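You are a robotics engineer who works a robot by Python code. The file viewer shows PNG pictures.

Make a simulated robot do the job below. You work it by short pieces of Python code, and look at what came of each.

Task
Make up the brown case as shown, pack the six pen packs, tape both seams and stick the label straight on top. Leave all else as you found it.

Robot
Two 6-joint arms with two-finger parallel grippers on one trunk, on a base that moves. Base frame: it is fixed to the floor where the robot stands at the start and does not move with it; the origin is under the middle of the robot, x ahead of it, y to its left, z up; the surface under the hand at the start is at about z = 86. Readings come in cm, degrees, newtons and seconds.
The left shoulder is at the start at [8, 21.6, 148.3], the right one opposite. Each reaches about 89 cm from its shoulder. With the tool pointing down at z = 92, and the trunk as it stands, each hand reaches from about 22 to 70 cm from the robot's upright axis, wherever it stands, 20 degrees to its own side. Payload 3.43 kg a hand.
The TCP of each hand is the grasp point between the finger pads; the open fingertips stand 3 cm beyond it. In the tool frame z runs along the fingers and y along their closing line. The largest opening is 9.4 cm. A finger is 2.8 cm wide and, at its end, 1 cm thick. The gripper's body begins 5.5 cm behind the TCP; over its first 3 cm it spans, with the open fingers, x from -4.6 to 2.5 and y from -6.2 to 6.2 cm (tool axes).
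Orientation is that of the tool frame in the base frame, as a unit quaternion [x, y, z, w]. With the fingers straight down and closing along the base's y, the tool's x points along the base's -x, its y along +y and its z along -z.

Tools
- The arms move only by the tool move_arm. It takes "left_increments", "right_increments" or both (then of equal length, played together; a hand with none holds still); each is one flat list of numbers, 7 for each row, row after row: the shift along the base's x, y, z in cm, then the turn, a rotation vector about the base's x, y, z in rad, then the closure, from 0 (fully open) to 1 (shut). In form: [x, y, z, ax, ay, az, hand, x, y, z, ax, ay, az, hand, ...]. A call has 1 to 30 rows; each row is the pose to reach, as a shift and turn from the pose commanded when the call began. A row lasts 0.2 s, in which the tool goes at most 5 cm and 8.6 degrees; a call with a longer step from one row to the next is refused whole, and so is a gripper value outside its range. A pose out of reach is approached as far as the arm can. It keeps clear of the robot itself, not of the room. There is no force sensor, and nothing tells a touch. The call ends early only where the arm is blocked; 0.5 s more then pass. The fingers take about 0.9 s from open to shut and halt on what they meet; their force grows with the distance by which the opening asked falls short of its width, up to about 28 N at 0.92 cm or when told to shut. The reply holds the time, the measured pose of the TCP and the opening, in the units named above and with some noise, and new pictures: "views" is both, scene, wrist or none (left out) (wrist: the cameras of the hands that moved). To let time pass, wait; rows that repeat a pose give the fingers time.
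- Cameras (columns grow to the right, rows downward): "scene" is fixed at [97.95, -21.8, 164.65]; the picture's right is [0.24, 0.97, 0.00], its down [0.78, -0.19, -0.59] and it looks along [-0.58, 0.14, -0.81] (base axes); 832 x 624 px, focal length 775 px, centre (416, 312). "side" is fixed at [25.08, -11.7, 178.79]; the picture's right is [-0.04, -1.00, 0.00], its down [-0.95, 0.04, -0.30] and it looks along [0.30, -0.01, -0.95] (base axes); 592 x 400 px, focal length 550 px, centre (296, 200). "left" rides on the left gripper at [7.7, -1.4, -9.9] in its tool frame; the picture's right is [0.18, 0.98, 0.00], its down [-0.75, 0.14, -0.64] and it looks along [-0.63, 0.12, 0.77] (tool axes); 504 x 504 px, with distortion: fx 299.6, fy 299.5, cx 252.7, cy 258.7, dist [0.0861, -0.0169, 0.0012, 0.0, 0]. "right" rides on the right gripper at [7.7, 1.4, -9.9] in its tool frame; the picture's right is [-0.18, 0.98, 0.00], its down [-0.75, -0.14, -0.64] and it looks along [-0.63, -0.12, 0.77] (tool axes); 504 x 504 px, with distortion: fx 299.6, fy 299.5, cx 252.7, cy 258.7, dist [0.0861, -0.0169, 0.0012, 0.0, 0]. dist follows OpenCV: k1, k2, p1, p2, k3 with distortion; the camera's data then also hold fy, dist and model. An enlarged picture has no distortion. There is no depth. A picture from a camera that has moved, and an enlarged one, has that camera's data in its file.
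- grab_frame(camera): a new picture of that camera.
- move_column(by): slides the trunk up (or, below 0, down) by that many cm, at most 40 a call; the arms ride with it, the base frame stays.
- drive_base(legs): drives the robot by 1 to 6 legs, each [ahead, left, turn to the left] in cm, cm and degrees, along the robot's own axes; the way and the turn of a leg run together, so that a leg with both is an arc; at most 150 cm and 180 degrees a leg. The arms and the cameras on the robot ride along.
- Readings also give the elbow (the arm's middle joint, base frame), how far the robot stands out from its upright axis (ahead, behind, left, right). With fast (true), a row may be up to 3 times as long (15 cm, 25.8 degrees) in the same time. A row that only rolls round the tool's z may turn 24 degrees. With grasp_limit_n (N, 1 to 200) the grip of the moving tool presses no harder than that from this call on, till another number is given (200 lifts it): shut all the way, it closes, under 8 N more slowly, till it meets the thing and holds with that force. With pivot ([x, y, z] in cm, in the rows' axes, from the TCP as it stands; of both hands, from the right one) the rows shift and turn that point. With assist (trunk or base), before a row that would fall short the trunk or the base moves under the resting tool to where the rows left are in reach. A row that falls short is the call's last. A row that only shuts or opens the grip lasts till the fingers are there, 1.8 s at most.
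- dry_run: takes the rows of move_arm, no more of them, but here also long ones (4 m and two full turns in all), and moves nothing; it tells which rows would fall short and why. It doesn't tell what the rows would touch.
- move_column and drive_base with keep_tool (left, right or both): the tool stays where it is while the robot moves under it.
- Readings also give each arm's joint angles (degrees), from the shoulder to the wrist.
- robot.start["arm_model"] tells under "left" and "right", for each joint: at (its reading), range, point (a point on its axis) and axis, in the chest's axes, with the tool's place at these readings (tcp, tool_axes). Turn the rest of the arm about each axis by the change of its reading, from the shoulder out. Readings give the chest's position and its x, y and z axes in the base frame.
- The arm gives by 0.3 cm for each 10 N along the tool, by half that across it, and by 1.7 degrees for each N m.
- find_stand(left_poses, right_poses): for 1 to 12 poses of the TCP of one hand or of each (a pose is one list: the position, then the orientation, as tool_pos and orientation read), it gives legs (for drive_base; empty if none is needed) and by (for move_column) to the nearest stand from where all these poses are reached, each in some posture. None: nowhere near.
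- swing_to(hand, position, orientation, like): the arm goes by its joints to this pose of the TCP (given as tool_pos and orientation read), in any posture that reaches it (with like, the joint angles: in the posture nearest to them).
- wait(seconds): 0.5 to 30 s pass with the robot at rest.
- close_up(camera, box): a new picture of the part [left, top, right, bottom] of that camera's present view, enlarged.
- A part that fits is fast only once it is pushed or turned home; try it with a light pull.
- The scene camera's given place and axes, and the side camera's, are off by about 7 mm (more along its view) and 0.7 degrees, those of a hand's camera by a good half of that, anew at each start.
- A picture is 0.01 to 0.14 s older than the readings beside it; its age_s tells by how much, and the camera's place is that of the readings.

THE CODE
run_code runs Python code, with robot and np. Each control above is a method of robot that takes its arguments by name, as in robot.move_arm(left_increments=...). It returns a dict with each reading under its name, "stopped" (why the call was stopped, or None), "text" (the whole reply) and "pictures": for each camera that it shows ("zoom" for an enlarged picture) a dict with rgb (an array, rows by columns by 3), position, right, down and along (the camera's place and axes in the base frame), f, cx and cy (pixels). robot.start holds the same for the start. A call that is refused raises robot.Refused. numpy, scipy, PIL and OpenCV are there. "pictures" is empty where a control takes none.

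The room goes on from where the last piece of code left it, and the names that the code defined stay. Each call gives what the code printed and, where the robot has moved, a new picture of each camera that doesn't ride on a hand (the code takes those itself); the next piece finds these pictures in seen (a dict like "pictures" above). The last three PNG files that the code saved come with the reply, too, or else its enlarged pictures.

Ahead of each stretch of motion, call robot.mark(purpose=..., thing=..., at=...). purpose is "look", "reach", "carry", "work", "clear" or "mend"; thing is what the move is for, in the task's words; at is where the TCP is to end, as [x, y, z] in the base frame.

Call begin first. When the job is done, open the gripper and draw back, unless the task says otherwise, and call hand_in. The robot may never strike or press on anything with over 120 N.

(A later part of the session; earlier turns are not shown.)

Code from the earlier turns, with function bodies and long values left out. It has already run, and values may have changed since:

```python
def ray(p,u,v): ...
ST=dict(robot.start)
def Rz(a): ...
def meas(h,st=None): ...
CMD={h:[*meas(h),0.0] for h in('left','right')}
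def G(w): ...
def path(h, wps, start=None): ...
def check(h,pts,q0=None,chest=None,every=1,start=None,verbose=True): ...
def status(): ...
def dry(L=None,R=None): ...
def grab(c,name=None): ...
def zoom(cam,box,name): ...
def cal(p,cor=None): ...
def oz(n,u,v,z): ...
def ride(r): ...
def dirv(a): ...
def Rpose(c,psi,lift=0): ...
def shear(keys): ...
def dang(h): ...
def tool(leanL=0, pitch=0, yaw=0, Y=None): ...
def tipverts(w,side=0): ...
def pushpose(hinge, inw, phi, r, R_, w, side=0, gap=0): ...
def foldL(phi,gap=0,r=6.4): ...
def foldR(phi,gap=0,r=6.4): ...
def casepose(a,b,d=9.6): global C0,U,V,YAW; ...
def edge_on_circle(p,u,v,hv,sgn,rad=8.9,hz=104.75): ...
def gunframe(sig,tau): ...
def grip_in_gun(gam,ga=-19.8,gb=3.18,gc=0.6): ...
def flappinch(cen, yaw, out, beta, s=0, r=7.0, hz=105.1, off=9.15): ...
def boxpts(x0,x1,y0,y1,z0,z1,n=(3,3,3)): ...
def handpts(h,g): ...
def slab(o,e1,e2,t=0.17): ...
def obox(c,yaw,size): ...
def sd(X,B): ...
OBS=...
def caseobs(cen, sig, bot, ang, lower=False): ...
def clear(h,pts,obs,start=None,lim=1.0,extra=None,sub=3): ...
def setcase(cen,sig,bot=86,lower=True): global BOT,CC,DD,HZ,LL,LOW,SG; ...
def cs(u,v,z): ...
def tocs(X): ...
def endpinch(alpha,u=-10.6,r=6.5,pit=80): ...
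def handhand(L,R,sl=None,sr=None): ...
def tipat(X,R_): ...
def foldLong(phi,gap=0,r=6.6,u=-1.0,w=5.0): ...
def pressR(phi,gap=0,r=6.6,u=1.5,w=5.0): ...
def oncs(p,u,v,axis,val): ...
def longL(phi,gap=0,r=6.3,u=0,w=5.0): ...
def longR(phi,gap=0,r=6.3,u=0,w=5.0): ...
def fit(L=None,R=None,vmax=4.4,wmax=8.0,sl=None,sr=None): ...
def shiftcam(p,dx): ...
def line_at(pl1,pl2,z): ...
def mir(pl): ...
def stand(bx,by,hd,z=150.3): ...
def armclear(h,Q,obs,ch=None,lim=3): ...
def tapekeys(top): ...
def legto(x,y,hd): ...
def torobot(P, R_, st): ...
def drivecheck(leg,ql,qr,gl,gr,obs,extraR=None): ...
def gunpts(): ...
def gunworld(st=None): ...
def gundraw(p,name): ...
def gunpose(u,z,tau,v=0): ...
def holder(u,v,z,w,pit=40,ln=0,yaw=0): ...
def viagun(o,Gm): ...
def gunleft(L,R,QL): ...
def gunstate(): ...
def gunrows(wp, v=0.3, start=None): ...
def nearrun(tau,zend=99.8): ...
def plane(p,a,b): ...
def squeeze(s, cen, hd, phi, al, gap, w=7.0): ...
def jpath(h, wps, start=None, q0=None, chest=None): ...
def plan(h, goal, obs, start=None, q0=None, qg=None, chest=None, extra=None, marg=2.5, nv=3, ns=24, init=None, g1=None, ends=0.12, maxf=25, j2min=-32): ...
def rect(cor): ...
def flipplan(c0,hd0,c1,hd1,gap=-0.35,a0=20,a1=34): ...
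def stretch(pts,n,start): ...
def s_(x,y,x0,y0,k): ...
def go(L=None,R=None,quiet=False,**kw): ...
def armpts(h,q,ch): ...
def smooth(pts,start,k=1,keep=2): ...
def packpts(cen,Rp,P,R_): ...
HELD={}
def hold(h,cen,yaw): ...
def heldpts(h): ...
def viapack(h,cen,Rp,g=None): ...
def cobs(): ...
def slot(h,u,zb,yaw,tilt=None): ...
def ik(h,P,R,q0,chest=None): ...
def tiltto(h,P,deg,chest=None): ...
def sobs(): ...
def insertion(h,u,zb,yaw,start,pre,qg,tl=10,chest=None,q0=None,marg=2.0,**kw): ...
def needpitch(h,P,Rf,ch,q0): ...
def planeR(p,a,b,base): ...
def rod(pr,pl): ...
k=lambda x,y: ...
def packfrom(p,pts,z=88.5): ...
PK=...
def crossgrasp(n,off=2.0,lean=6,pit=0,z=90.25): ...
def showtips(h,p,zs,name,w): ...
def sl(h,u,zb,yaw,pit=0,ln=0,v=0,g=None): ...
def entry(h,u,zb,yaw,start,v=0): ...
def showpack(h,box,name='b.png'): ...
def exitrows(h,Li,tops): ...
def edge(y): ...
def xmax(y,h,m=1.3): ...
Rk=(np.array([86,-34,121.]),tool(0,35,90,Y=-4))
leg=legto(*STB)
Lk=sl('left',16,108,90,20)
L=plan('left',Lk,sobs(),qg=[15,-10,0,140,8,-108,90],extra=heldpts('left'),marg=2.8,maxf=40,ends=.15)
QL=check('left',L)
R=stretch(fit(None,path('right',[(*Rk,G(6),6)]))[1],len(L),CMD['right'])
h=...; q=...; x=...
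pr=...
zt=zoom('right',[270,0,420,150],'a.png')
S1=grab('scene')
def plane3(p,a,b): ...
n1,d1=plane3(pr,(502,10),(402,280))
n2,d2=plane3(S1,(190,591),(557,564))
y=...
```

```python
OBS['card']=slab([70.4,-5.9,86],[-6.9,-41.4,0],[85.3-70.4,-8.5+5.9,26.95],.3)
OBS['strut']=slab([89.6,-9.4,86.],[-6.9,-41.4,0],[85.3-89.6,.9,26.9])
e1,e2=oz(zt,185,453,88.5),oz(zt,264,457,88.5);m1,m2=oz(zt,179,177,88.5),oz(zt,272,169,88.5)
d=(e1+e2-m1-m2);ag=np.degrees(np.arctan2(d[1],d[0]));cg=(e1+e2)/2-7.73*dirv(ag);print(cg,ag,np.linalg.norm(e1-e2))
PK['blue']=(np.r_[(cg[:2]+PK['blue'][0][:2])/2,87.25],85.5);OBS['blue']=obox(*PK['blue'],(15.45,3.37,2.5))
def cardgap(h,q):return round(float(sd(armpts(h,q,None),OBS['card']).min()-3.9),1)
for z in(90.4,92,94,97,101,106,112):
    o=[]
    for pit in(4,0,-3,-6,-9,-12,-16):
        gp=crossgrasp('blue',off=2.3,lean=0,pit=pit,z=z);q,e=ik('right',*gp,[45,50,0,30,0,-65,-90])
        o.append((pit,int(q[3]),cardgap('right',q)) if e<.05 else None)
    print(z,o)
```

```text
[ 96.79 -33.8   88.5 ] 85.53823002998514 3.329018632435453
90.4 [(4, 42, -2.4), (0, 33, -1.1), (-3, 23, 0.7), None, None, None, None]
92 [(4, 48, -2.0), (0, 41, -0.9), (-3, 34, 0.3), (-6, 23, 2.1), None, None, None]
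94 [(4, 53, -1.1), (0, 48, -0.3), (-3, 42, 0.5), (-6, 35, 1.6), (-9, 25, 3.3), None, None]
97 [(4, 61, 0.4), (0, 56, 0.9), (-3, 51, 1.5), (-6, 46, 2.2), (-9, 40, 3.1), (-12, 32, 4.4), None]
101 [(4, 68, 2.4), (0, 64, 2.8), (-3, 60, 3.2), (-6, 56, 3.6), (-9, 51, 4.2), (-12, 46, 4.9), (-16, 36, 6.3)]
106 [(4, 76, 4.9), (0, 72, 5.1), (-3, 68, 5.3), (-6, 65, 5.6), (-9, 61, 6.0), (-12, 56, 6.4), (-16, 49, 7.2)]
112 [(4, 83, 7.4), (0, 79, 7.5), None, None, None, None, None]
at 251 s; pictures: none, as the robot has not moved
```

```python
def bluepose(z,pit,g):
    P,R_=crossgrasp('blue',off=2.3,lean=0,pit=pit,z=z);return P+dirv(-4.5)*(-2.6*np.sin(np.radians(pit))),R_,g
for z,pit in((90.6,-4),(90.6,-4.6),(90.6,-5.2),(92,-6.5),(92,-7),(93.5,-8.5)):
    q,e=ik('right',*bluepose(z,pit,0)[:2],[45,50,0,30,0,-65,-90]);print(z,pit,q.round(),round(e,2),cardgap('right',q))
R=path('right',[((96,-32,114),tool(0,12,90,Y=-4.5),G(5.5),4),(*bluepose(105,-5,G(5.5)),4),(*bluepose(98,-10,G(5.5)),3),(*bluepose(93.5,-8.2,G(5.5)),3)])
QR=check('right',R);print([cardgap('right',q) for q in QR],QR[:,3].round());clear('right',R,OBS,lim=2)
PL,RL,gl=CMD['left']
L=path('left',[(*sl('left',8,108,90,19,v=-.2),3),(*sl('left',1.5,106.8,90,15,v=-.3),3),(*sl('left',0,103,90,10,v=-.3),2),(*sl('left',-.1,97,90,2,v=-.3),2),(*sl('left',-.1,90.3,90,0,v=-.3),3),(*sl('left',-.1,89.1,90,0,v=-.3),1)])
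QL=check('left',L);clear('left',L,cobs(),lim=1.2,extra=heldpts('left'));armclear('left',QL,cobs(),lim=2);dry(L,R)
zb=showpack('left',[500,250,790,470])
```

```text
90.6 -4 [ 46.  49.   0.  12.  -0. -65. -92.] 0.02 2.6
90.6 -4.6 [ 46.  49.   0.  12.  -0. -66. -92.] 0.19 2.7
90.6 -5.2 [ 46.  49.   0.  12.  -0. -66. -92.] 0.37 2.8
92 -6.5 [ 46.  50.   0.  12.  -0. -69. -92.] 0.08 3.9
92 -7 [ 46.  50.   0.  12.  -0. -69. -92.] 0.23 3.9
93.5 -8.5 [ 46.  50.   0.  15.  -0. -74. -92.] 0.0 4.7
right n 14 step 3.7 5.8 bad [] 
  min [  46.   14.    0.   19.   -0. -110.  -95.] max [ 51.  48.   0. 122.   4. -76. -92.] end [ 46.  48.   0.  19.  -0. -76. -92.]
[13.6, 11.2, 9.5, 8.3, 7.4, 6.5, 5.7, 5.1, 4.5, 4.0, 4.1, 3.8, 3.7, 4.0] [122. 113. 103.  95.  88.  81.  73.  64.  57.  49.  39.  33.  27.  19.]
   right ('wrist', 'back') {9: 1.6, 10: 1.0, 11: 1.0, 12: 1.2, 13: 1.5}
   right ('tip', 'blue') {13: 1.9}
left n 14 step 3.1 4.0 bad [] 
  min [ -36.    5.    0.   86.    8. -111.   82.] max [-34.  21.   0. 119.  11. -94.  85.] end [-35.   7.   0.  86.   8. -94.  82.]
   left ('pack', 'flap right') {6: 0.9, 7: 0.9, 8: 0.9, 9: 0.9, 10: 0.9, 11: 1.0}
   left ('pack', 'wall right') {10: 0.9, 11: 0.9, 12: 0.9, 13: 0.9}
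   left ('body', 'flap left') {12: 1.1, 13: 1.1}
   left ('pack', 'yellow') {13: 0.3}
   left ('tip', 'yellow') {13: 1.1}
   arm left clear
every row is in reach
pack centre [ 15.95   0.14 109.35]
at 251 s; pictures: scene, side, b.png
```

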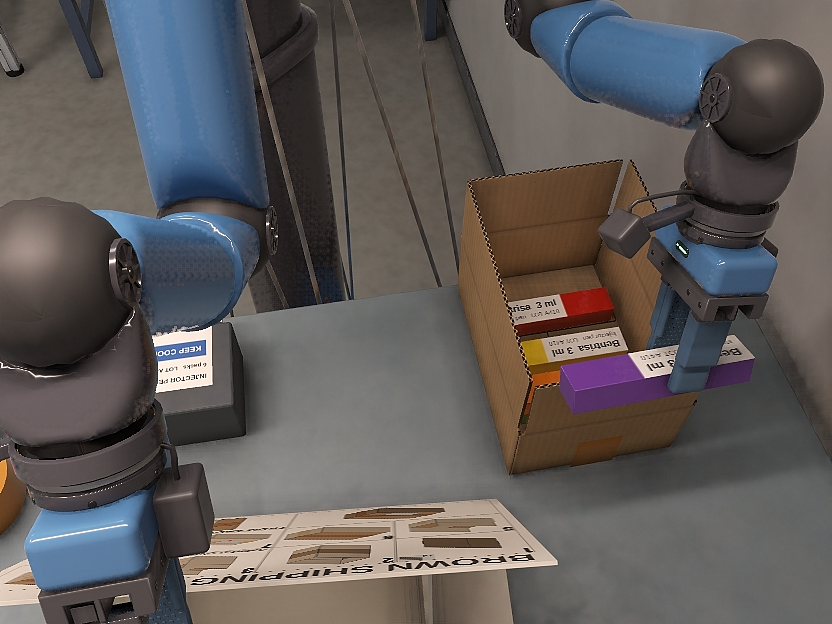

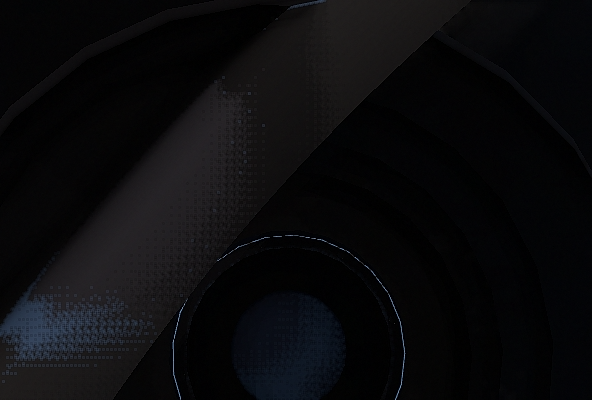

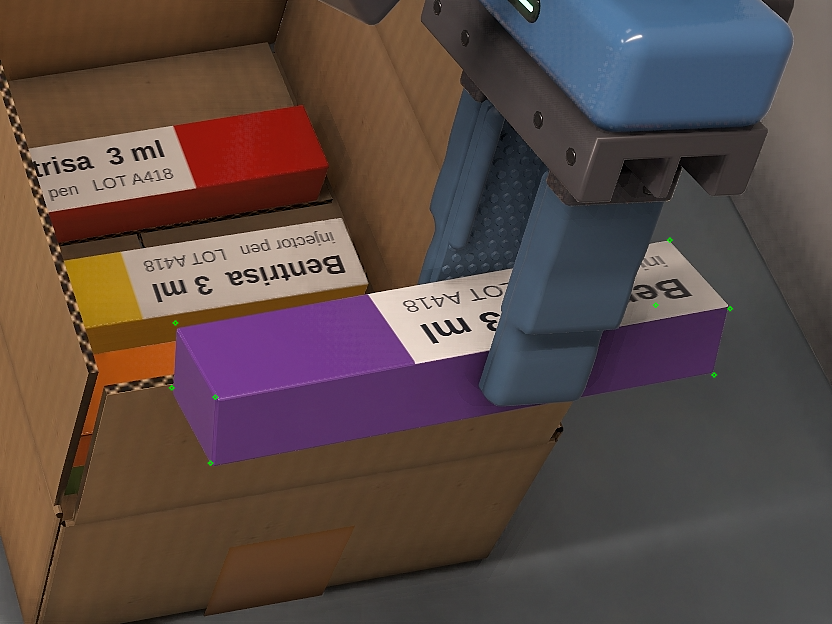

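```python
uy=(oncs(zb,342,218,2,88.85)+oncs(zb,367,284,2,88.85))/2;ur=(oncs(zb,303,106,2,89.16)+oncs(zb,328,166,2,89.16))/2;print(uy,ur)
u0=float(np.clip(uy[0],-.5,.5))
L=path('left',[(*sl('left',8,108,90,19,v=-.2),3),(*sl('left',1.5,106.8,90,15,v=-.3),3),(*sl('left',u0,103,90,10,v=-.3),2),(*sl('left',u0,97,90,2,v=-.3),2),(*sl('left',u0,90.3,90,0,v=-.3),3),(*sl('left',u0,89.05,90,0,v=-.3),1)])
robot.mark(purpose='carry',thing='purple pen pack; right hand to the blue one',at=list(map(float,L[-1][0])))
go(L,R); pr=grab('right','r.png'); zt=zoom('right',[100,30,400,330],'a.png');showtips('right',zt,88.5,'a.png',5.5); print(cardgap('right',np.array(ST['right_joint angles'])))
```

```text
[ 0.01  7.62 88.85] [-5.75  7.8  89.16]
left [55.77  8.07 92.94] err [ 0.23 -0.03 -0.13] ang 0.1 w 3.3 q [-35.   8.   0.  86.   8. -94.  82.]
right [ 97.42 -31.41  93.63] err [0.   0.04 0.13] ang 0.1 w 5.54 q [ 46.  46.   0.  24.  -0. -78. -92.]
t 254.3 chest [23.4, -14.29, 150.63]
3.4
at 254 s; pictures: scene, side, r.png, a.png
```

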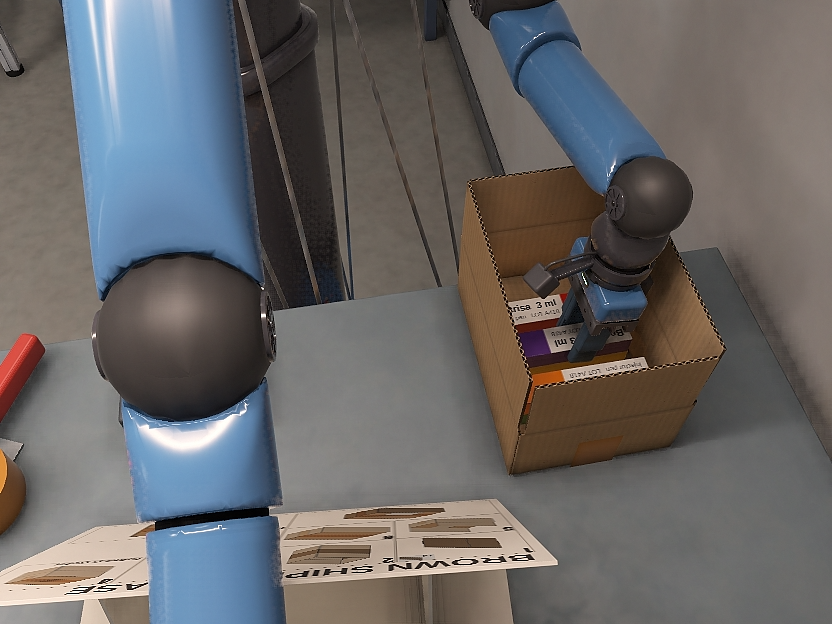

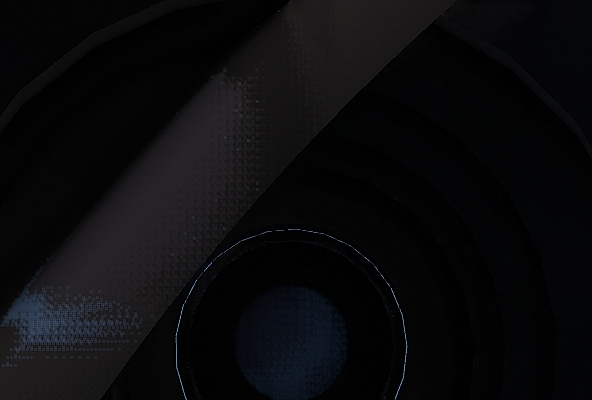

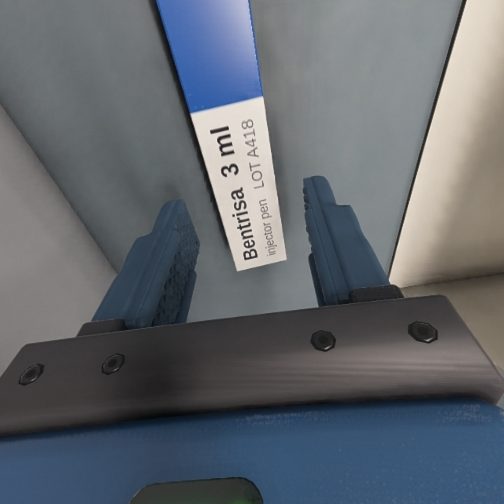

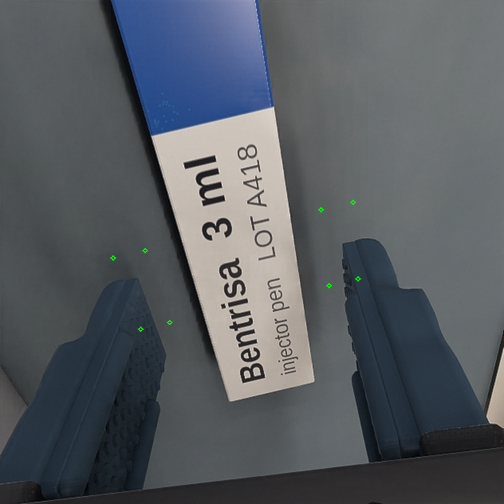

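```python
e1,e2=oz(zt,229,402,88.5),oz(zt,315,381,88.5);m1,m2=oz(zt,151,136,88.5),oz(zt,274,107,88.5)
d=(e1+e2-m1-m2);ag=np.degrees(np.arctan2(d[1],d[0]));cg=(e1+e2)/2-7.73*dirv(ag);print(cg,ag,PK['blue'])
PK['blue']=(np.r_[cg[:2],87.25],85.5)
R=path('right',[(*bluepose(92,-6,G(5.5)),2),(*bluepose(90.5,-3.6,G(5.5)),2)]);QR=check('right',R);print([cardgap('right',q) for q in QR],QR[:,3].round())
L=[(*CMD['left'][:2],G(4.3))]*4
dry(L,R)
```

```text
[ 96.69 -33.85  88.5 ] 85.73166447451847 (array([ 96.87, -33.72,  87.25]), 85.5)
right n 4 step 0.8 1.2 bad [] 
  min [ 46.  43.   0.  24.  -0. -77. -92.] max [ 46.  45.   0.  25.  -0. -71. -92.] end [ 46.  43.   0.  24.  -0. -71. -92.]
[2.6, 1.9, 1.3, 0.7] [24. 25. 25. 24.]
every row is in reach
at 254 s; pictures: scene, side
```

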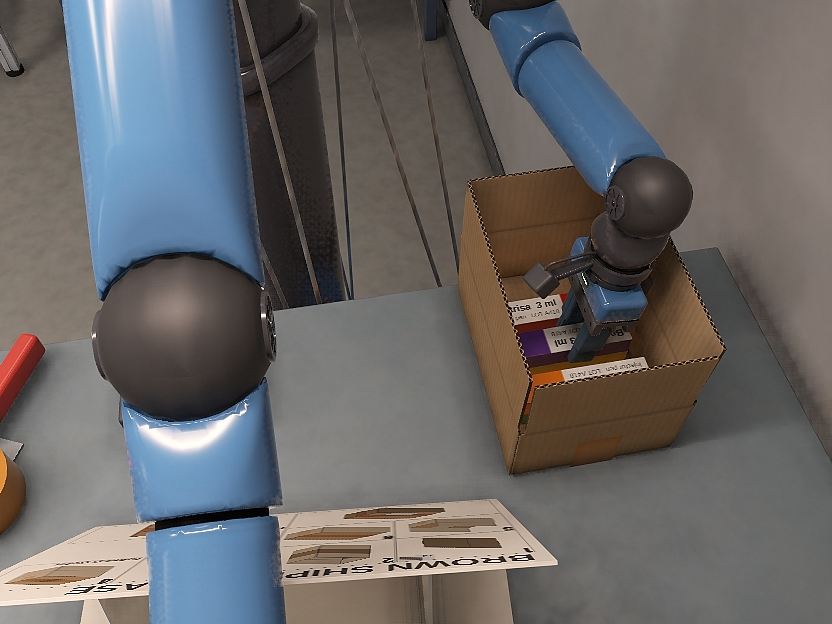

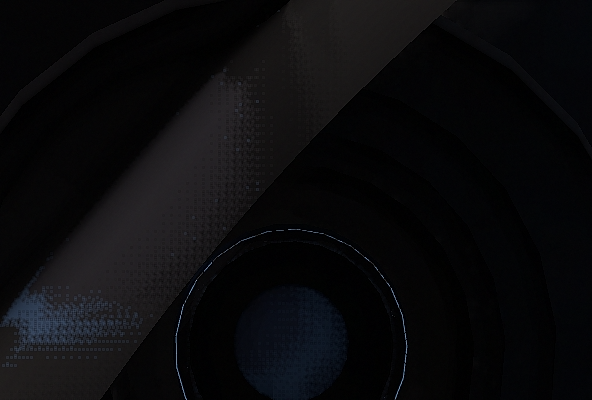

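```python
for p1,p2 in((-7.2,-4.8),(-7.5,-5.3),(-7.8,-5.7)):
    R=path('right',[(*bluepose(92,p1,G(5.5)),2),(*bluepose(90.55,p2,G(5.5)),2)]);QR=check('right',R,verbose=False);print(p2,[cardgap('right',q) for q in QR],QR[:,3].round()); dry(None,R)
```

```text
-4.8 [3.3, 3.9, 3.3, 2.6] [20. 12. 12. 12.]
every row is in reach
-5.3 [3.6, 3.9, 3.3, 2.7] [18. 12. 12. 12.]
every row is in reach
-5.7 [4.0, 4.0, 3.3, 2.7] [16. 12. 12. 12.]
right hand would fall short: row 2, 3, 4 (row 2: the arm is stretched; short by 0.5 cm and 0.0 degrees; the last pose is in reach with the trunk moved by -10.0 cm; with assist the robot looks for a place from which the rows are in reach)
at 254 s; pictures: scene, side
```

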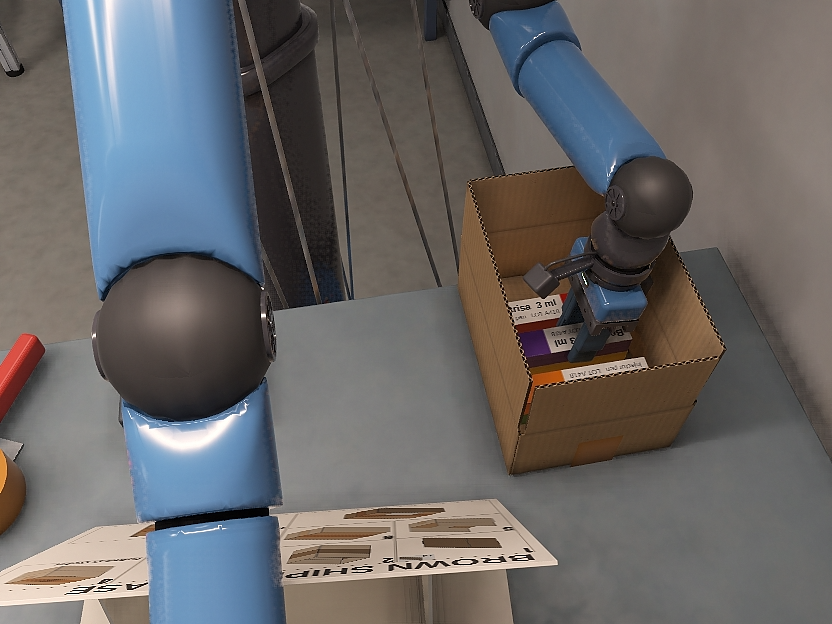

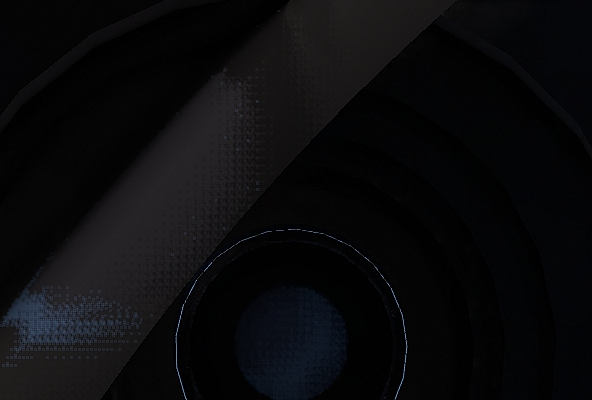

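```python
R=path('right',[(*bluepose(92,-7.0,G(5.5)),2),(*bluepose(90.5,-4.6,G(5.5)),3)])
robot.mark(purpose='reach',thing='blue pen pack',at=list(map(float,R[-1][0])))
ok=go([(*CMD['left'][:2],G(4.3))],R); print(cardgap('right',np.array(ST['right_joint angles'])))
if ok: go(None,[(*CMD['right'][:2],G(2.65))])
pr=grab('right','r.png')
```

```text
left [55.77  8.07 92.92] err [ 0.23 -0.03 -0.15] ang 0.0 w 4.28 q [-35.   8.   0.  86.   8. -94.  82.]
right [ 97.06 -31.4   90.51] err [-0.02  0.18  0.01] ang 0.3 w 5.54 q [ 46.  48.   0.  13.  -0. -66. -92.]
t 255.6 chest [23.39, -14.3, 150.62]
2.5
left [55.77  8.07 92.93] err [ 0.23 -0.03 -0.14] ang 0.0 w 4.28 q [-35.   8.   0.  86.   8. -94.  82.]
right [ 97.06 -31.39  90.48] err [-0.02  0.19 -0.02] ang 0.3 w 3.3 q [ 46.  48.   0.  13.  -0. -66. -92.]
t 256.6 chest [23.38, -14.3, 150.62]
at 257 s; pictures: scene, side, r.png
```

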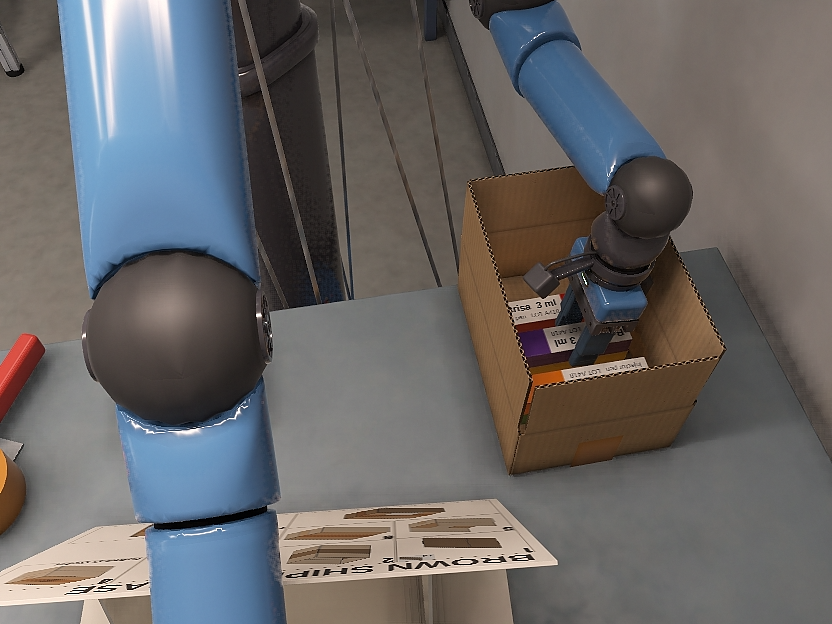

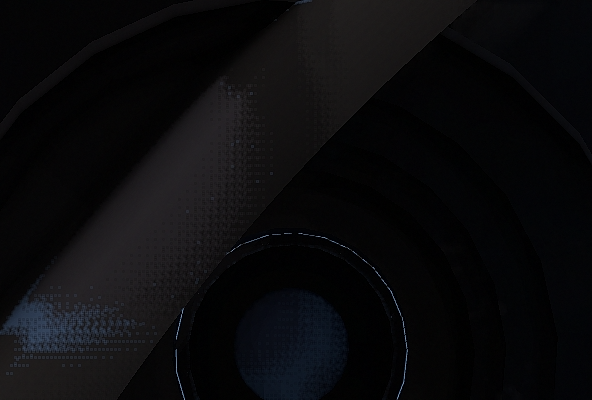

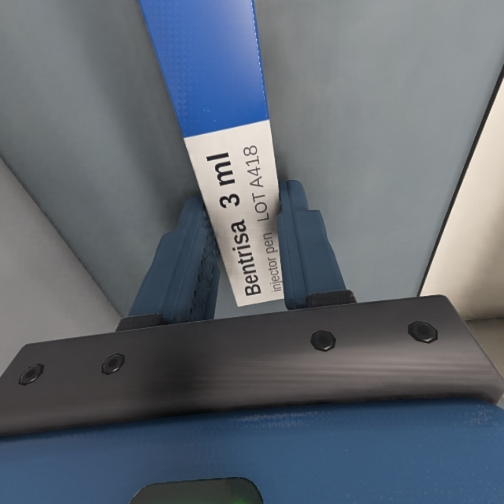

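```python
P_,R_=meas('right');cb=R_.T@(np.r_[cg[:2],87.35]-P_);print(cb)
HELD['right']=(np.array([cb[0],0,cb[2]]),tool(0,0,90,Y=0).T@Rz(90));OBS.pop('blue')
OBS['purple']=obox(cs(0.1,-.2,90.1),SG+90,(15.45,3.37,2.5))
gr=CMD['right'][2]
up=path('right',[(*bluepose(92,-6.8,gr),2),(*bluepose(94,-8.5,gr),1),(*bluepose(98,-9,gr),2),(*bluepose(105,-4,gr),2)])
top=slot('right',-5.7,107.3,90,tiltto('right',cs(-5.7,0,0),15));q,e=ik('right',top[0],top[1],[-40,0,0,130,0,-110,-10]);print(q.round(),e)
A=plan('right',top,sobs(),start=up[-1],qg=q,extra=heldpts('right'),marg=3,maxf=40,init=[[45,20,0,105,0,-108,-90],[35,5,0,135,0,-100,-80],[-5,-5,0,143,0,-105,-45]])
Rb=smooth(up+A,CMD['right']);QR=check('right',Rb);print([cardgap('right',x) for x in QR]);clear('right',Rb,sobs(),lim=2,extra=heldpts('right'));print(np.round([r[0] for r in Rb],0).tolist())
PL,RL,gl=CMD['left']
out=path('left',[(PL+[0,0,2],RL,gl,1),(PL+[0,0,11],tiltto('left',PL,5)@RL,G(3),3),(PL+[0,.5,18],tiltto('left',PL,14)@RL,G(3),2)])
Lw=(np.array([64,21,112.]),tool(5,16,-90,Y=SG),G(9.2))
Lb=out+plan('left',Lw,sobs(),start=out[-1],qg=[-50,20,0,100,0,-105,-100],marg=2.5,init=[[-38,10,0,118,8,-108,40],[-45,12,0,113,6,-108,-5],[-50,16,0,107,4,-106,-55]])
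QL=check('left',Lb);clear('left',Lb,cobs(),lim=1.2);handhand(Lb,Rb);print(len(Lb),len(Rb))
```

```text
[ 2.47 -0.08  3.14]
[ -39.   -2.    0.  132.   -0. -115.   -7.] 0.0987915989179479
plan right rows 18 short of margin {}
right n 25 step 4.1 4.5 bad [] 
  min [ -39.   -2.    0.    4.   -5. -115.  -92.] max [ 46.  54.   0. 136.   0. -65.  -7.] end [ -39.   -2.    0.  132.   -0. -115.   -7.]
[3.1, 5.2, 2.8, 2.9, 3.2, 3.8, 4.6, 5.5, 6.5, 7.9, 9.6, 11.5, 13.5, 15.5, 17.5, 19.6, 21.5, 23.3, 25.0, 26.4, 27.7, 28.8, 29.4, 29.8, 30.1]
   right ('tip', 'table') {0: 1.5}
   right ('pack', 'table') {0: 0.2, 1: 0.9}
   right ('wrist', 'back') {2: 1.8, 3: 1.6, 4: 1.6, 5: 2.0}
   right ('pack', 'case') {23: 1.0, 24: 0.0}
[[97.0, -32.0, 91.0], [97.0, -32.0, 92.0], [97.0, -32.0, 94.0], [97.0, -32.0, 96.0], [97.0, -32.0, 98.0], [97.0, -32.0, 101.0], [97.0, -31.0, 105.0], [96.0, -28.0, 107.0], [95.0, -25.0, 109.0], [94.0, -22.0, 111.0], [93.0, -18.0, 114.0], [92.0, -15.0, 116.0], [90.0, -13.0, 119.0], [88.0, -10.0, 120.0], [85.0, -7.0, 122.0], [82.0, -4.0, 122.0], [79.0, -2.0, 122.0], [75.0, 0.0, 121.0], [72.0, 2.0, 120.0], [68.0, 4.0, 119.0], [65.0, 5.0, 118.0], [61.0, 7.0, 116.0], [57.0, 8.0, 115.0], [54.0, 8.0, 114.0], [50.0, 8.0, 112.0]]
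plan left rows 24 short of margin {}
left n 30 step 3.6 7.5 bad [] 
  min [ -35.    6.    0.   90.    8. -113. -110.] max [-20.  21.   0. 120.  12. -98.  84.] end [ -20.   21.    0.  100.   12. -108. -110.]
   left ('tip', 'orange') {0: 1.2}
   left ('tip', 'purple') {0: 0.4}
   left ('finger', 'orange') {0: 1.0}
   left ('body', 'flap left') {0: 1.1}
   hand-hand [45.4 46.  46.7 47.2 48.  48.6 47.8 45.7 42.3 39.1 36.1 33.1 29.9 26.7 23.3 19.8 16.2 12.8  9.6  6.7  4.6  2.3  2.1  2.7  5.2  5.9  6.4  7.2  8.2
  9.4]
30 25
at 257 s; pictures: none, as the robot has not moved
```

```python
Lw=(np.array([66,22,112.]),tool(3,16,-90,Y=SG),G(9.2))
Lb=out+plan('left',Lw,sobs(),start=out[-1],qg=[-20,21,0,100,12,-108,-110],marg=2.5)
ob=sobs();ob['lefthand']=obox((61,20,124),0,(22,24,30))
top=slot('right',-5.7,108.5,90,tiltto('right',cs(-5.7,0,0),19),);top=(top[0]+[0,-.5,0],top[1],top[2])
ob['lefthand']=obox((68,18,124),0,(22,24,30))
A=plan('right',top,ob,start=up[-1],qg=q,extra=heldpts('right'),marg=3,maxf=40,init=[[45,20,0,105,0,-108,-90],[35,5,0,135,0,-100,-80],[-5,-5,0,143,0,-105,-45]])
Rb=smooth(up+A,CMD['right']);QR=check('right',Rb,q0=[46,45,0,20,0,-66,-92]);clear('right',Rb,cobs(),lim=2,extra=heldpts('right'));print(np.round([r[0] for r in Rb],0).tolist())
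Rb2=stretch(Rb,len(Rb)+3,CMD['right']);QL=check('left',Lb);clear('left',Lb,OBS,lim=2);handhand(Lb,Rb2);dry(Lb[:30],Rb2[:30]);print(len(Lb),len(Rb2))
```

```text
plan left rows 24 short of margin {}
plan right rows 22 short of margin {'case': -1.1, 'lefthand': -0.8}
right n 29 step 4.1 7.4 bad [] 
  min [ -39.  -14.    0.    4.   -5. -114.  -92.] max [ 46.  54.   0. 146.   1. -65.  -7.] end [ -39.   -4.    0.  136.   -0. -113.   -7.]
   right ('tip', 'table') {0: 1.5}
   right ('pack', 'table') {0: 0.2, 1: 0.9}
   right ('wrist', 'back') {2: 1.8, 3: 1.6, 4: 1.6, 5: 2.0}
   right ('pack', 'card') {17: 2.0}
   right ('pack', 'flap right') {26: 1.4, 27: 0.9, 28: 0.8}
[[97.0, -32.0, 91.0], [97.0, -32.0, 92.0], [97.0, -32.0, 94.0], [97.0, -32.0, 96.0], [97.0, -32.0, 98.0], [97.0, -32.0, 101.0], [97.0, -31.0, 104.0], [95.0, -30.0, 106.0], [93.0, -28.0, 108.0], [92.0, -27.0, 112.0], [91.0, -27.0, 116.0], [91.0, -26.0, 120.0], [91.0, -24.0, 123.0], [90.0, -21.0, 124.0], [88.0, -18.0, 123.0], [85.0, -15.0, 122.0], [82.0, -12.0, 121.0], [79.0, -10.0, 120.0], [76.0, -8.0, 119.0], [72.0, -6.0, 118.0], [69.0, -5.0, 116.0], [65.0, -4.0, 115.0], [61.0, -4.0, 114.0], [57.0, -3.0, 113.0], [54.0, -1.0, 113.0], [53.0, 1.0, 113.0], [51.0, 3.0, 113.0], [51.0, 5.0, 113.0], [50.0, 8.0, 114.0]]
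left n 30 step 3.6 7.5 bad [] 
  min [ -35.    6.    0.   90.    8. -113. -110.] max [-20.  24.   0. 120.  10. -98.  84.] end [ -20.   24.    0.   96.    9. -106. -110.]
   left ('tip', 'yellow') {0: 1.8}
   left ('tip', 'red') {0: 1.7}
   left ('tip', 'green') {0: 1.9}
   left ('tip', 'orange') {0: 1.2, 1: 1.7}
   left ('tip', 'purple') {0: 0.4, 1: 1.5}
   left ('finger', 'orange') {0: 1.0}
   left ('finger', 'purple') {0: 1.3}
   hand-hand [45.4 46.  46.7 47.3 48.2 49.1 48.7 47.6 45.2 42.6 40.6 39.8 39.3 37.8 35.5 32.7 29.9 27.5 24.8 21.9 19.4 17.3 16.  15.  14.7 15.  15.3 15.4 15.1
 14.6 13.4 11.9]
left hand would fall short: row 30 (row 30: joint 5 at its end (1 is at the shoulder); short by 0.4 cm and 224.0 degrees; another posture of the arm reaches the last pose; with assist the robot looks for a place from which the rows are in reach)
30 32
at 257 s; pictures: scene, side
```

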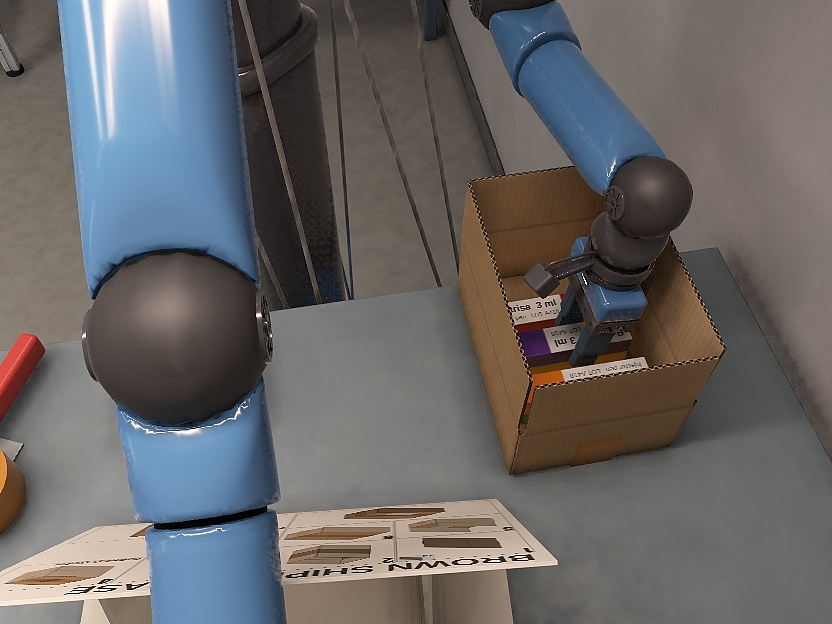

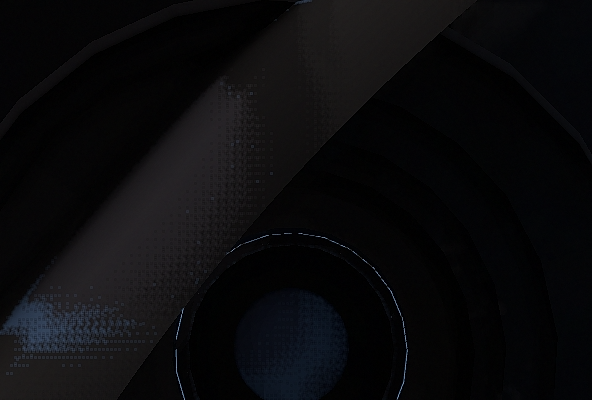

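```python
rot=[(np.array([66,22,112.]),tool(3+5*(1-t),16,90-180*t,Y=SG),G(3+6.2*t)) for t in np.linspace(0,1,25)[1:]]
p0=out[-1][0];Lb=out+[((lambda k:p0*(1-k)+p*k)((lambda s:s*s*(3-2*s))(min(1,(i+1)/10))),r,g) for i,(p,r,g) in enumerate(rot)]
Lb,_=fit(Lb,None);QL=check('left',Lb);clear('left',Lb,cobs(),lim=1.0)
A=plan('right',top,sobs(),start=up[-1],qg=q,extra=heldpts('right'),marg=3,maxf=40,init=[[45,20,0,105,0,-108,-90],[35,5,0,135,0,-100,-80],[-5,-5,0,143,0,-105,-45]])
Rb=smooth(up+A,CMD['right']);QR=check('right',Rb,q0=[46,45,0,20,0,-66,-92]);clear('right',Rb,cobs(),lim=2,extra=heldpts('right'));print(np.round([r[0] for r in Rb],0).tolist())
Rb2=stretch(Rb,len(Lb),CMD['right']);handhand(Lb,Rb2);dry(Lb[:27],Rb2[:27]);print(len(Lb),len(Rb2))
print([round(np.linalg.norm(armpts('left',a,None)[:,None]-armpts('right',b,None)[None],axis=2).min()) for a,b in zip(QL,check('right',Rb2,q0=[46,45,0,20,0,-66,-92],verbose=False))])
```

```text
left n 31 step 3.5 7.3 bad [] 
  min [ -35.    6.    0.   90.    8. -113. -110.] max [-19.  25.   0. 120.  13. -98.  84.] end [ -20.   24.    0.   96.    9. -106. -110.]
   left ('tip', 'purple') {0: 0.4}
plan right rows 18 short of margin {}
right n 25 step 4.1 4.7 bad [] 
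  min [ -39.   -4.    0.    4.   -3. -114.  -92.] max [ 46.  54.   0. 140.   1. -65.  -7.] end [ -39.   -4.    0.  136.   -0. -113.   -7.]
   right ('tip', 'table') {0: 1.5}
   right ('pack', 'table') {0: 0.2, 1: 0.9}
   right ('wrist', 'back') {2: 1.8, 3: 1.6, 4: 1.6, 5: 2.0}
   right ('pack', 'flap right') {24: 1.8}
[[97.0, -32.0, 91.0], [97.0, -32.0, 92.0], [97.0, -32.0, 94.0], [97.0, -32.0, 96.0], [97.0, -32.0, 98.0], [97.0, -32.0, 101.0], [97.0, -31.0, 105.0], [96.0, -28.0, 107.0], [96.0, -25.0, 109.0], [94.0, -22.0, 111.0], [93.0, -19.0, 114.0], [92.0, -16.0, 116.0], [90.0, -13.0, 119.0], [88.0, -10.0, 121.0], [85.0, -7.0, 122.0], [82.0, -5.0, 122.0], [79.0, -2.0, 122.0], [75.0, -0.0, 122.0], [72.0, 2.0, 121.0], [68.0, 3.0, 120.0], [65.0, 5.0, 119.0], [61.0, 6.0, 118.0], [57.0, 7.0, 116.0], [53.0, 7.0, 115.0], [50.0, 8.0, 114.0]]
   hand-hand [45.4 46.  46.6 47.2 48.3 49.3 49.6 49.  47.9 46.1 43.9 41.8 39.9 38.  36.  33.6 31.  28.4 25.8 23.2 20.7 18.4 16.2 13.7 11.9 10.4  9.6  9.5  9.9
 10.5 11.9]
every row is in reach
31 31
[43, 43, 43, 41, 40, 40, 40, 40, 41, 42, 43, 43, 43, 43, 43, 42, 42, 40, 38, 36, 34, 32, 31, 29, 28, 26, 25, 24, 22, 21, 20]
at 257 s; pictures: scene, side
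```

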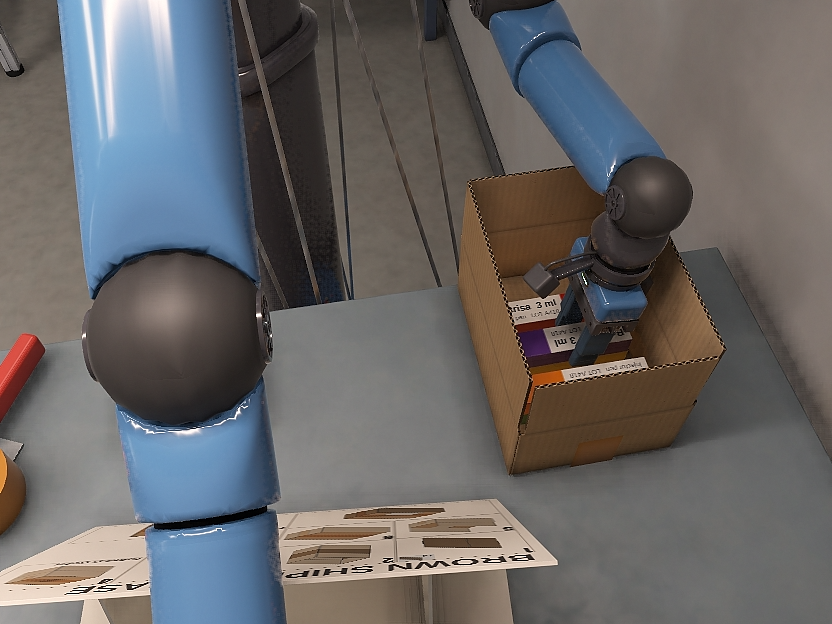

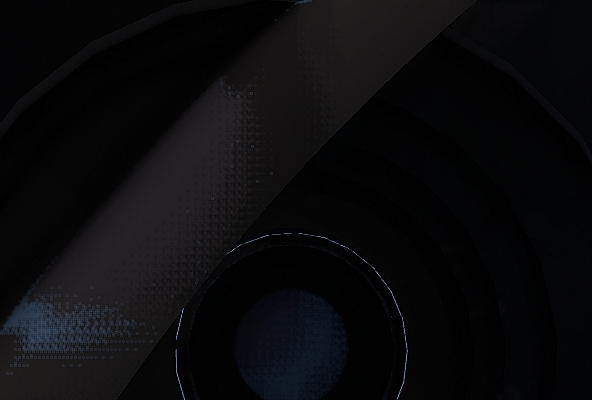

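```python
robot.mark(purpose='carry',thing='blue pen pack',at=list(map(float,slot('right',-5.7,89.3,90)[0])))
go(Lb,Rb2); zb=showpack('right',[440,100,760,340])
```

```text
left [ 66.09  22.1  112.04] err [0.09 0.1  0.04] ang 0.4 w 9.23 q [ -20.   24.    0.   95.    9. -106. -110.]
right [ 49.58   7.43 113.56] err [-0.11 -0.15  0.04] ang 0.3 w 3.3 q [ -39.   -4.    0.  136.    0. -113.   -7.]
t 264.0 chest [23.29, -14.23, 150.67]
pack centre [ -5.78  -0.64 109.78]
at 264 s; pictures: scene, side, b.png
```

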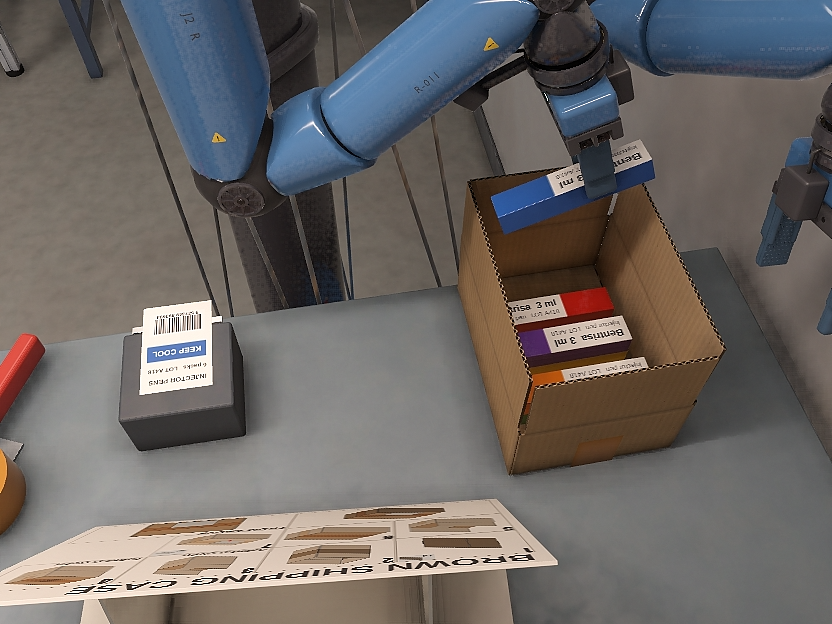

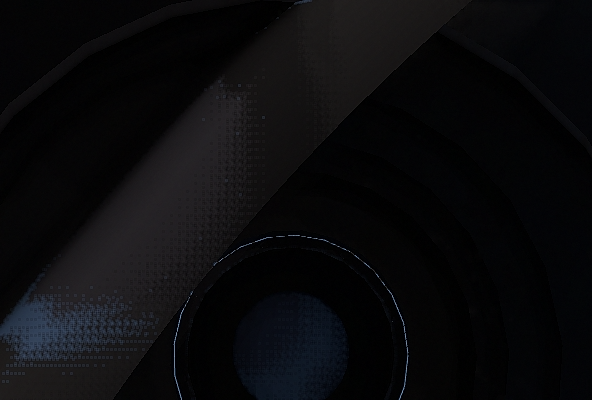

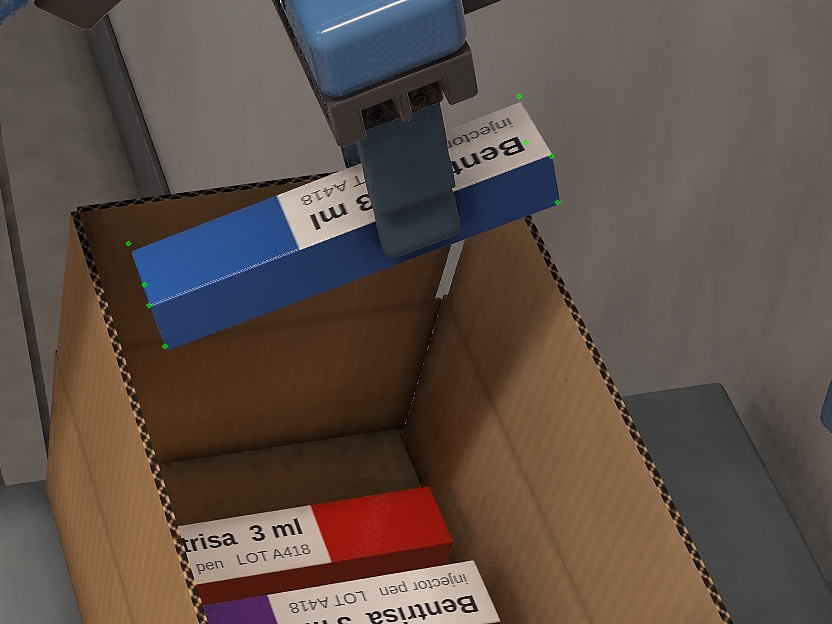

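```python
def sr(u,zb,tl,v):
    P,R_,g=slot('right',u,zb,90,tiltto('right',cs(u,0,0),tl));return P+LL*v,R_,g
R=path('right',[(*sr(-5.7,104.5,13,.1),2),(*sr(-5.7,99,5,.2),2),(*sr(-5.7,94.5,0,.2),2),(*sr(-5.7,90.3,0,.2),2),(*sr(-5.7,89.4,0,.2),1)])
QR=check('right',R);clear('right',R,cobs(),lim=1.0,extra=heldpts('right'));armclear('right',QR,cobs(),lim=2)
if go(None,R):
    robot.mark(purpose='clear',thing='blue pen pack',at=list(map(float,R[-1][0]+[0,0,18])))
    go(None,[(*CMD['right'][:2],G(4.3))],quiet=True)
OBS['blue']=obox(cs(-5.7,0,90.4),SG+90,(15.45,3.37,2.5))
```

```text
right n 9 step 2.9 4.0 bad [] 
  min [ -39.   -3.    0.   96.   -0. -113.   -7.] max [-39.   1.   0. 132.   0. -96.  -7.] end [-39.   0.   0.  96.   0. -96.  -7.]
   right ('pack', 'flap left') {2: 1.0, 3: 1.0, 4: 1.0, 5: 1.0}
   right ('pack', 'wall left') {5: 1.0}
   right ('pack', 'red') {8: 0.2}
   arm right clear
left [ 66.13  22.1  112.  ] err [0.13 0.1  0.  ] ang 0.3 w 9.23 q [ -20.   24.    0.   95.    9. -106. -110.]
right [50.06  9.31 93.95] err [ 0.13 -0.11  0.16] ang 0.4 w 3.29 q [-39.  -0.   0.  97.   0. -96.  -7.]
t 266.2 chest [23.3, -14.22, 150.67]
at 267 s; pictures: scene, side
```

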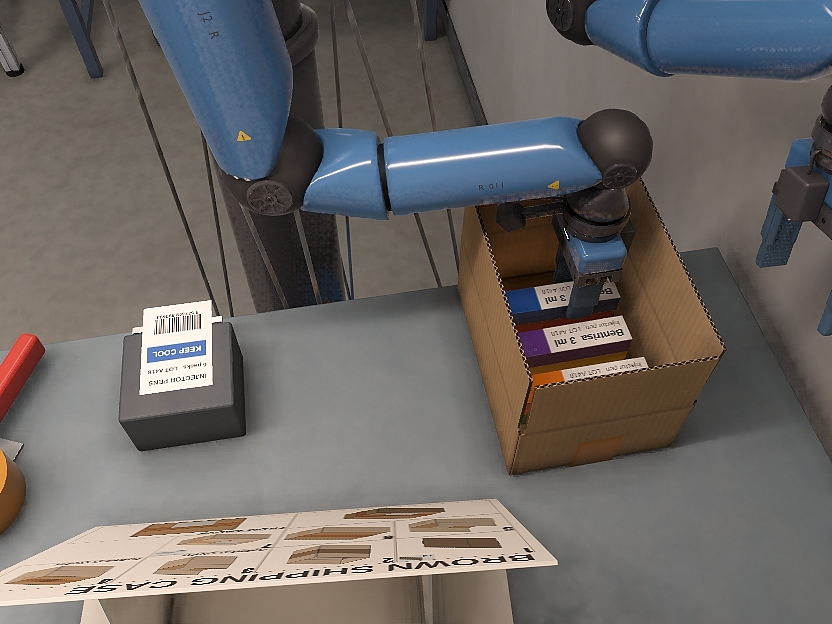

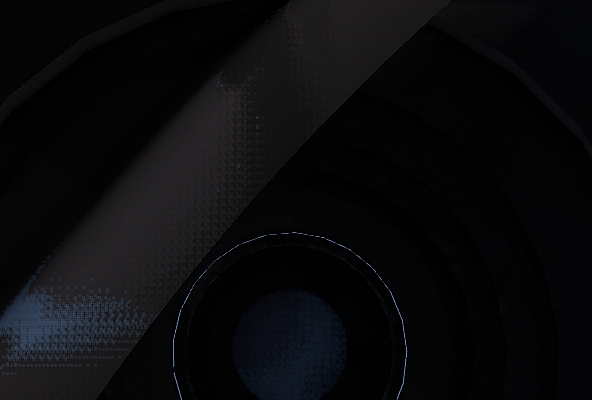

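```python
print(HZ);HZ=96.2;TOP=96.55
def farL(phi,gap=0,pit=None):
    R_=tool(7,np.interp(phi,[0,60],[9,0]) if pit is None else pit,-90,Y=SG);return pushpose(cs(12.95,4.3,HZ-.33),-DD,phi,np.interp(phi,[0,90],[7.2,7.9]),R_,9.2,1,gap),R_,G(9.2)
def nearR(phi,gap=0):
    R_=tool(-8,np.interp(phi,[0,90],[36,30]),90,Y=SG);return pushpose(cs(-12.95,-4.3,HZ-.33),DD,phi,6.6,R_,0.6,0,gap),R_,G(0.6)
def rightR(phi,gap=0,u=4.0):
    R_=tool(-np.interp(phi,[30,90],[24,30]),np.interp(phi,[30,70],[12,6]),90,Y=SG);return pushpose(cs(u,-9.0,HZ),LL,phi,np.interp(phi,[0,90],[6.8,5.8]),R_,2.0,0,gap),R_,G(2.0)
def leftL(phi,gap=0,u=-4.0):
    R_=tool(0,np.interp(phi,[0,90],[32,40]),0,Y=SG);P=pushpose(cs(u,9.0,HZ),-LL,phi,np.interp(phi,[0,90],[6.8,6.55]),R_,4.0,1,gap)
    return P-DD*(3*np.sin(np.radians(40))*0),R_,G(4.0)
phN=[0,8,18,30,42,54,66,78,90,98,100,100,100];phF=[0,8,18,30,42,52,60,66,72,78,84,90,93]
def flapobs(a):
    o=dict(OBS);o.update(caseobs(CC,SG,86.1,a,False));return o
def seqclear(h,pts,angs,lim=.6,skip=()):
    for i,(p,a) in enumerate(zip(pts,angs)):
        o=flapobs(a);r={}
        for k,X in handpts(h,p[2]).items():
            for n,B in o.items():
                d=sd(X@p[1].T+p[0],B).min()
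                if d<lim and (k,n) not in skip:r[k+'-'+n]=round(float(d),1)
        if r:print('   ',h,i,a,r)
AL=[farL(p) for p in phF];AR=[nearR(p) for p in phN];phB=[0,10,22,34,46,58,70,80,88,90]
BR=[rightR(p) for p in phB];CL=[leftL(p) for p in phB]
seqclear('left',AL,[(f,n,0,0) for f,n in zip(phF,phN)],skip=[('tip','flap far')]);seqclear('right',AR,[(f,n,0,0) for f,n in zip(phF,phN)],skip=[('tip','flap near')]);handhand(AL,AR)
seqclear('right',BR,[(93,93,0,b) for b in phB],skip=[('tip','flap right')]);handhand([AL[-1]],BR)
seqclear('left',CL,[(90,90,b,90) for b in phB],skip=[('tip','flap left')]);handhand(CL,[BR[-1]])
print(tocs(AL[-1][0]),tocs(CL[-1][0]),tocs(holder(-4,0,TOP,4.0)[0]))
for zc in(150.6,143):
    ch=stand(5.5,-1.7,0,zc);print(zc)
    check('left',[farL(0,1,12)]+AL,q0=[10,20,0,90,0,-100,-100],chest=ch,start=AL[0]);check('right',AR,q0=[-40,0,0,120,0,-90,-50],chest=ch,start=AR[0]);check('right',BR,q0=[-20,20,0,90,30,-90,-60],chest=ch,start=BR[0]);check('left',CL,q0=[-10,0,0,120,0,-80,10],chest=ch,start=CL[0])
```

```text
96.1
    left 0 (0, 0, 0, 0) {'finger-flap far': 0.0}
    left 1 (8, 8, 0, 0) {'finger-flap far': 0.2}
    left 2 (18, 18, 0, 0) {'finger-flap far': 0.5}
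    right 0 (0, 0, 0, 0) {'finger-flap near': 0.5}
    right 9 (78, 98, 0, 0) {'body-flap right': 0.6}
    right 10 (84, 100, 0, 0) {'body-flap right': 0.5}
    right 11 (90, 100, 0, 0) {'body-flap right': 0.5}
    right 12 (93, 100, 0, 0) {'body-flap right': 0.5}
   hand-hand [16.8 15.  12.9 10.5  8.5  7.1  6.2  5.9  5.3  5.1  4.7  4.4  4.4]
   hand-hand [10.2  9.2  8.1  7.2  6.5  5.3  4.   3.4  3.2  3.2]
    left 0 (90, 90, 0, 90) {'finger-flap left': 0.0}
    left 1 (90, 90, 10, 90) {'finger-flap left': 0.3}
    left 8 (90, 90, 88, 90) {'tip-flap right': 0.4}
    left 9 (90, 90, 90, 90) {'tip-flap near': 0.4, 'tip-flap right': 0.1}
   hand-hand [8.  7.1 5.9 4.7 3.9 3.8 3.9 4.  4.1 4.2]
[-0.04  4.67 98.96] [-5.93 -0.   99.68] [-4.93 -0.   99.68]
150.6
left n 14 step 1.4 3.0 bad [] 
  min [  -8.   12.    0.   87.    6. -108.  -85.] max [ -8.  22.   0.  93.   7. -96. -83.] end [  -8.   12.    0.   91.    7. -102.  -84.]
right n 13 step 1.6 0.8 bad [] 
  min [-60. -12.   0. 103. -28. -84. -44.] max [-44.  -3.   0. 120. -16. -73. -32.] end [-44.  -3.   0. 103. -16. -73. -44.]
right n 10 step 1.6 2.2 bad [] 
  min [-20.  11.   0.  82.  18. -92. -72.] max [-13.  17.   0. 100.  25. -81. -67.] end [-20.  16.   0.  82.  25. -81. -68.]
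left n 10 step 1.4 1.1 bad [] 
  min [-28. -15.   0. 113. -18. -80.   7.] max [-11. -13.   0. 125.  -4. -62.  28.] end [-28. -15.   0. 113. -18. -62.  28.]
143
left n 14 step 1.4 3.0 bad [(3, 0.5, 1), (4, 1.4, 1), (5, 2.0, 1), (6, 2.3, 1), (7, 2.5, 0), (8, 2.1, 0), (9, 1.8, 0), (10, 1.3, 0), (11, 0.8, 0)] 
  min [  -8.   14.    0.   96.    6. -115.  -84.] max [  -8.   26.    0.  102.    8. -108.  -81.] end [  -8.   14.    0.  101.    8. -115.  -82.]
right n 13 step 1.6 0.8 bad [] 
  min [-60.  -8.   0. 115. -28. -97. -48.] max [-44.  -1.   0. 131. -16. -87. -38.] end [-44.  -1.   0. 115. -16. -87. -48.]
right n 10 step 1.6 2.2 bad [] 
  min [ -20.   15.    0.   93.   19. -104.  -67.] max [-13.  19.   0. 109.  25. -93. -62.] end [-20.  18.   0.  93.  25. -93. -63.]
left n 10 step 1.4 1.1 bad [] 
  min [-28. -13.   0. 125. -16. -96.   6.] max [-11.  -7.   0. 135.  -4. -75.  24.] end [-28. -13.   0. 125. -16. -75.  24.]
at 267 s; pictures: none, as the robot has not moved
```

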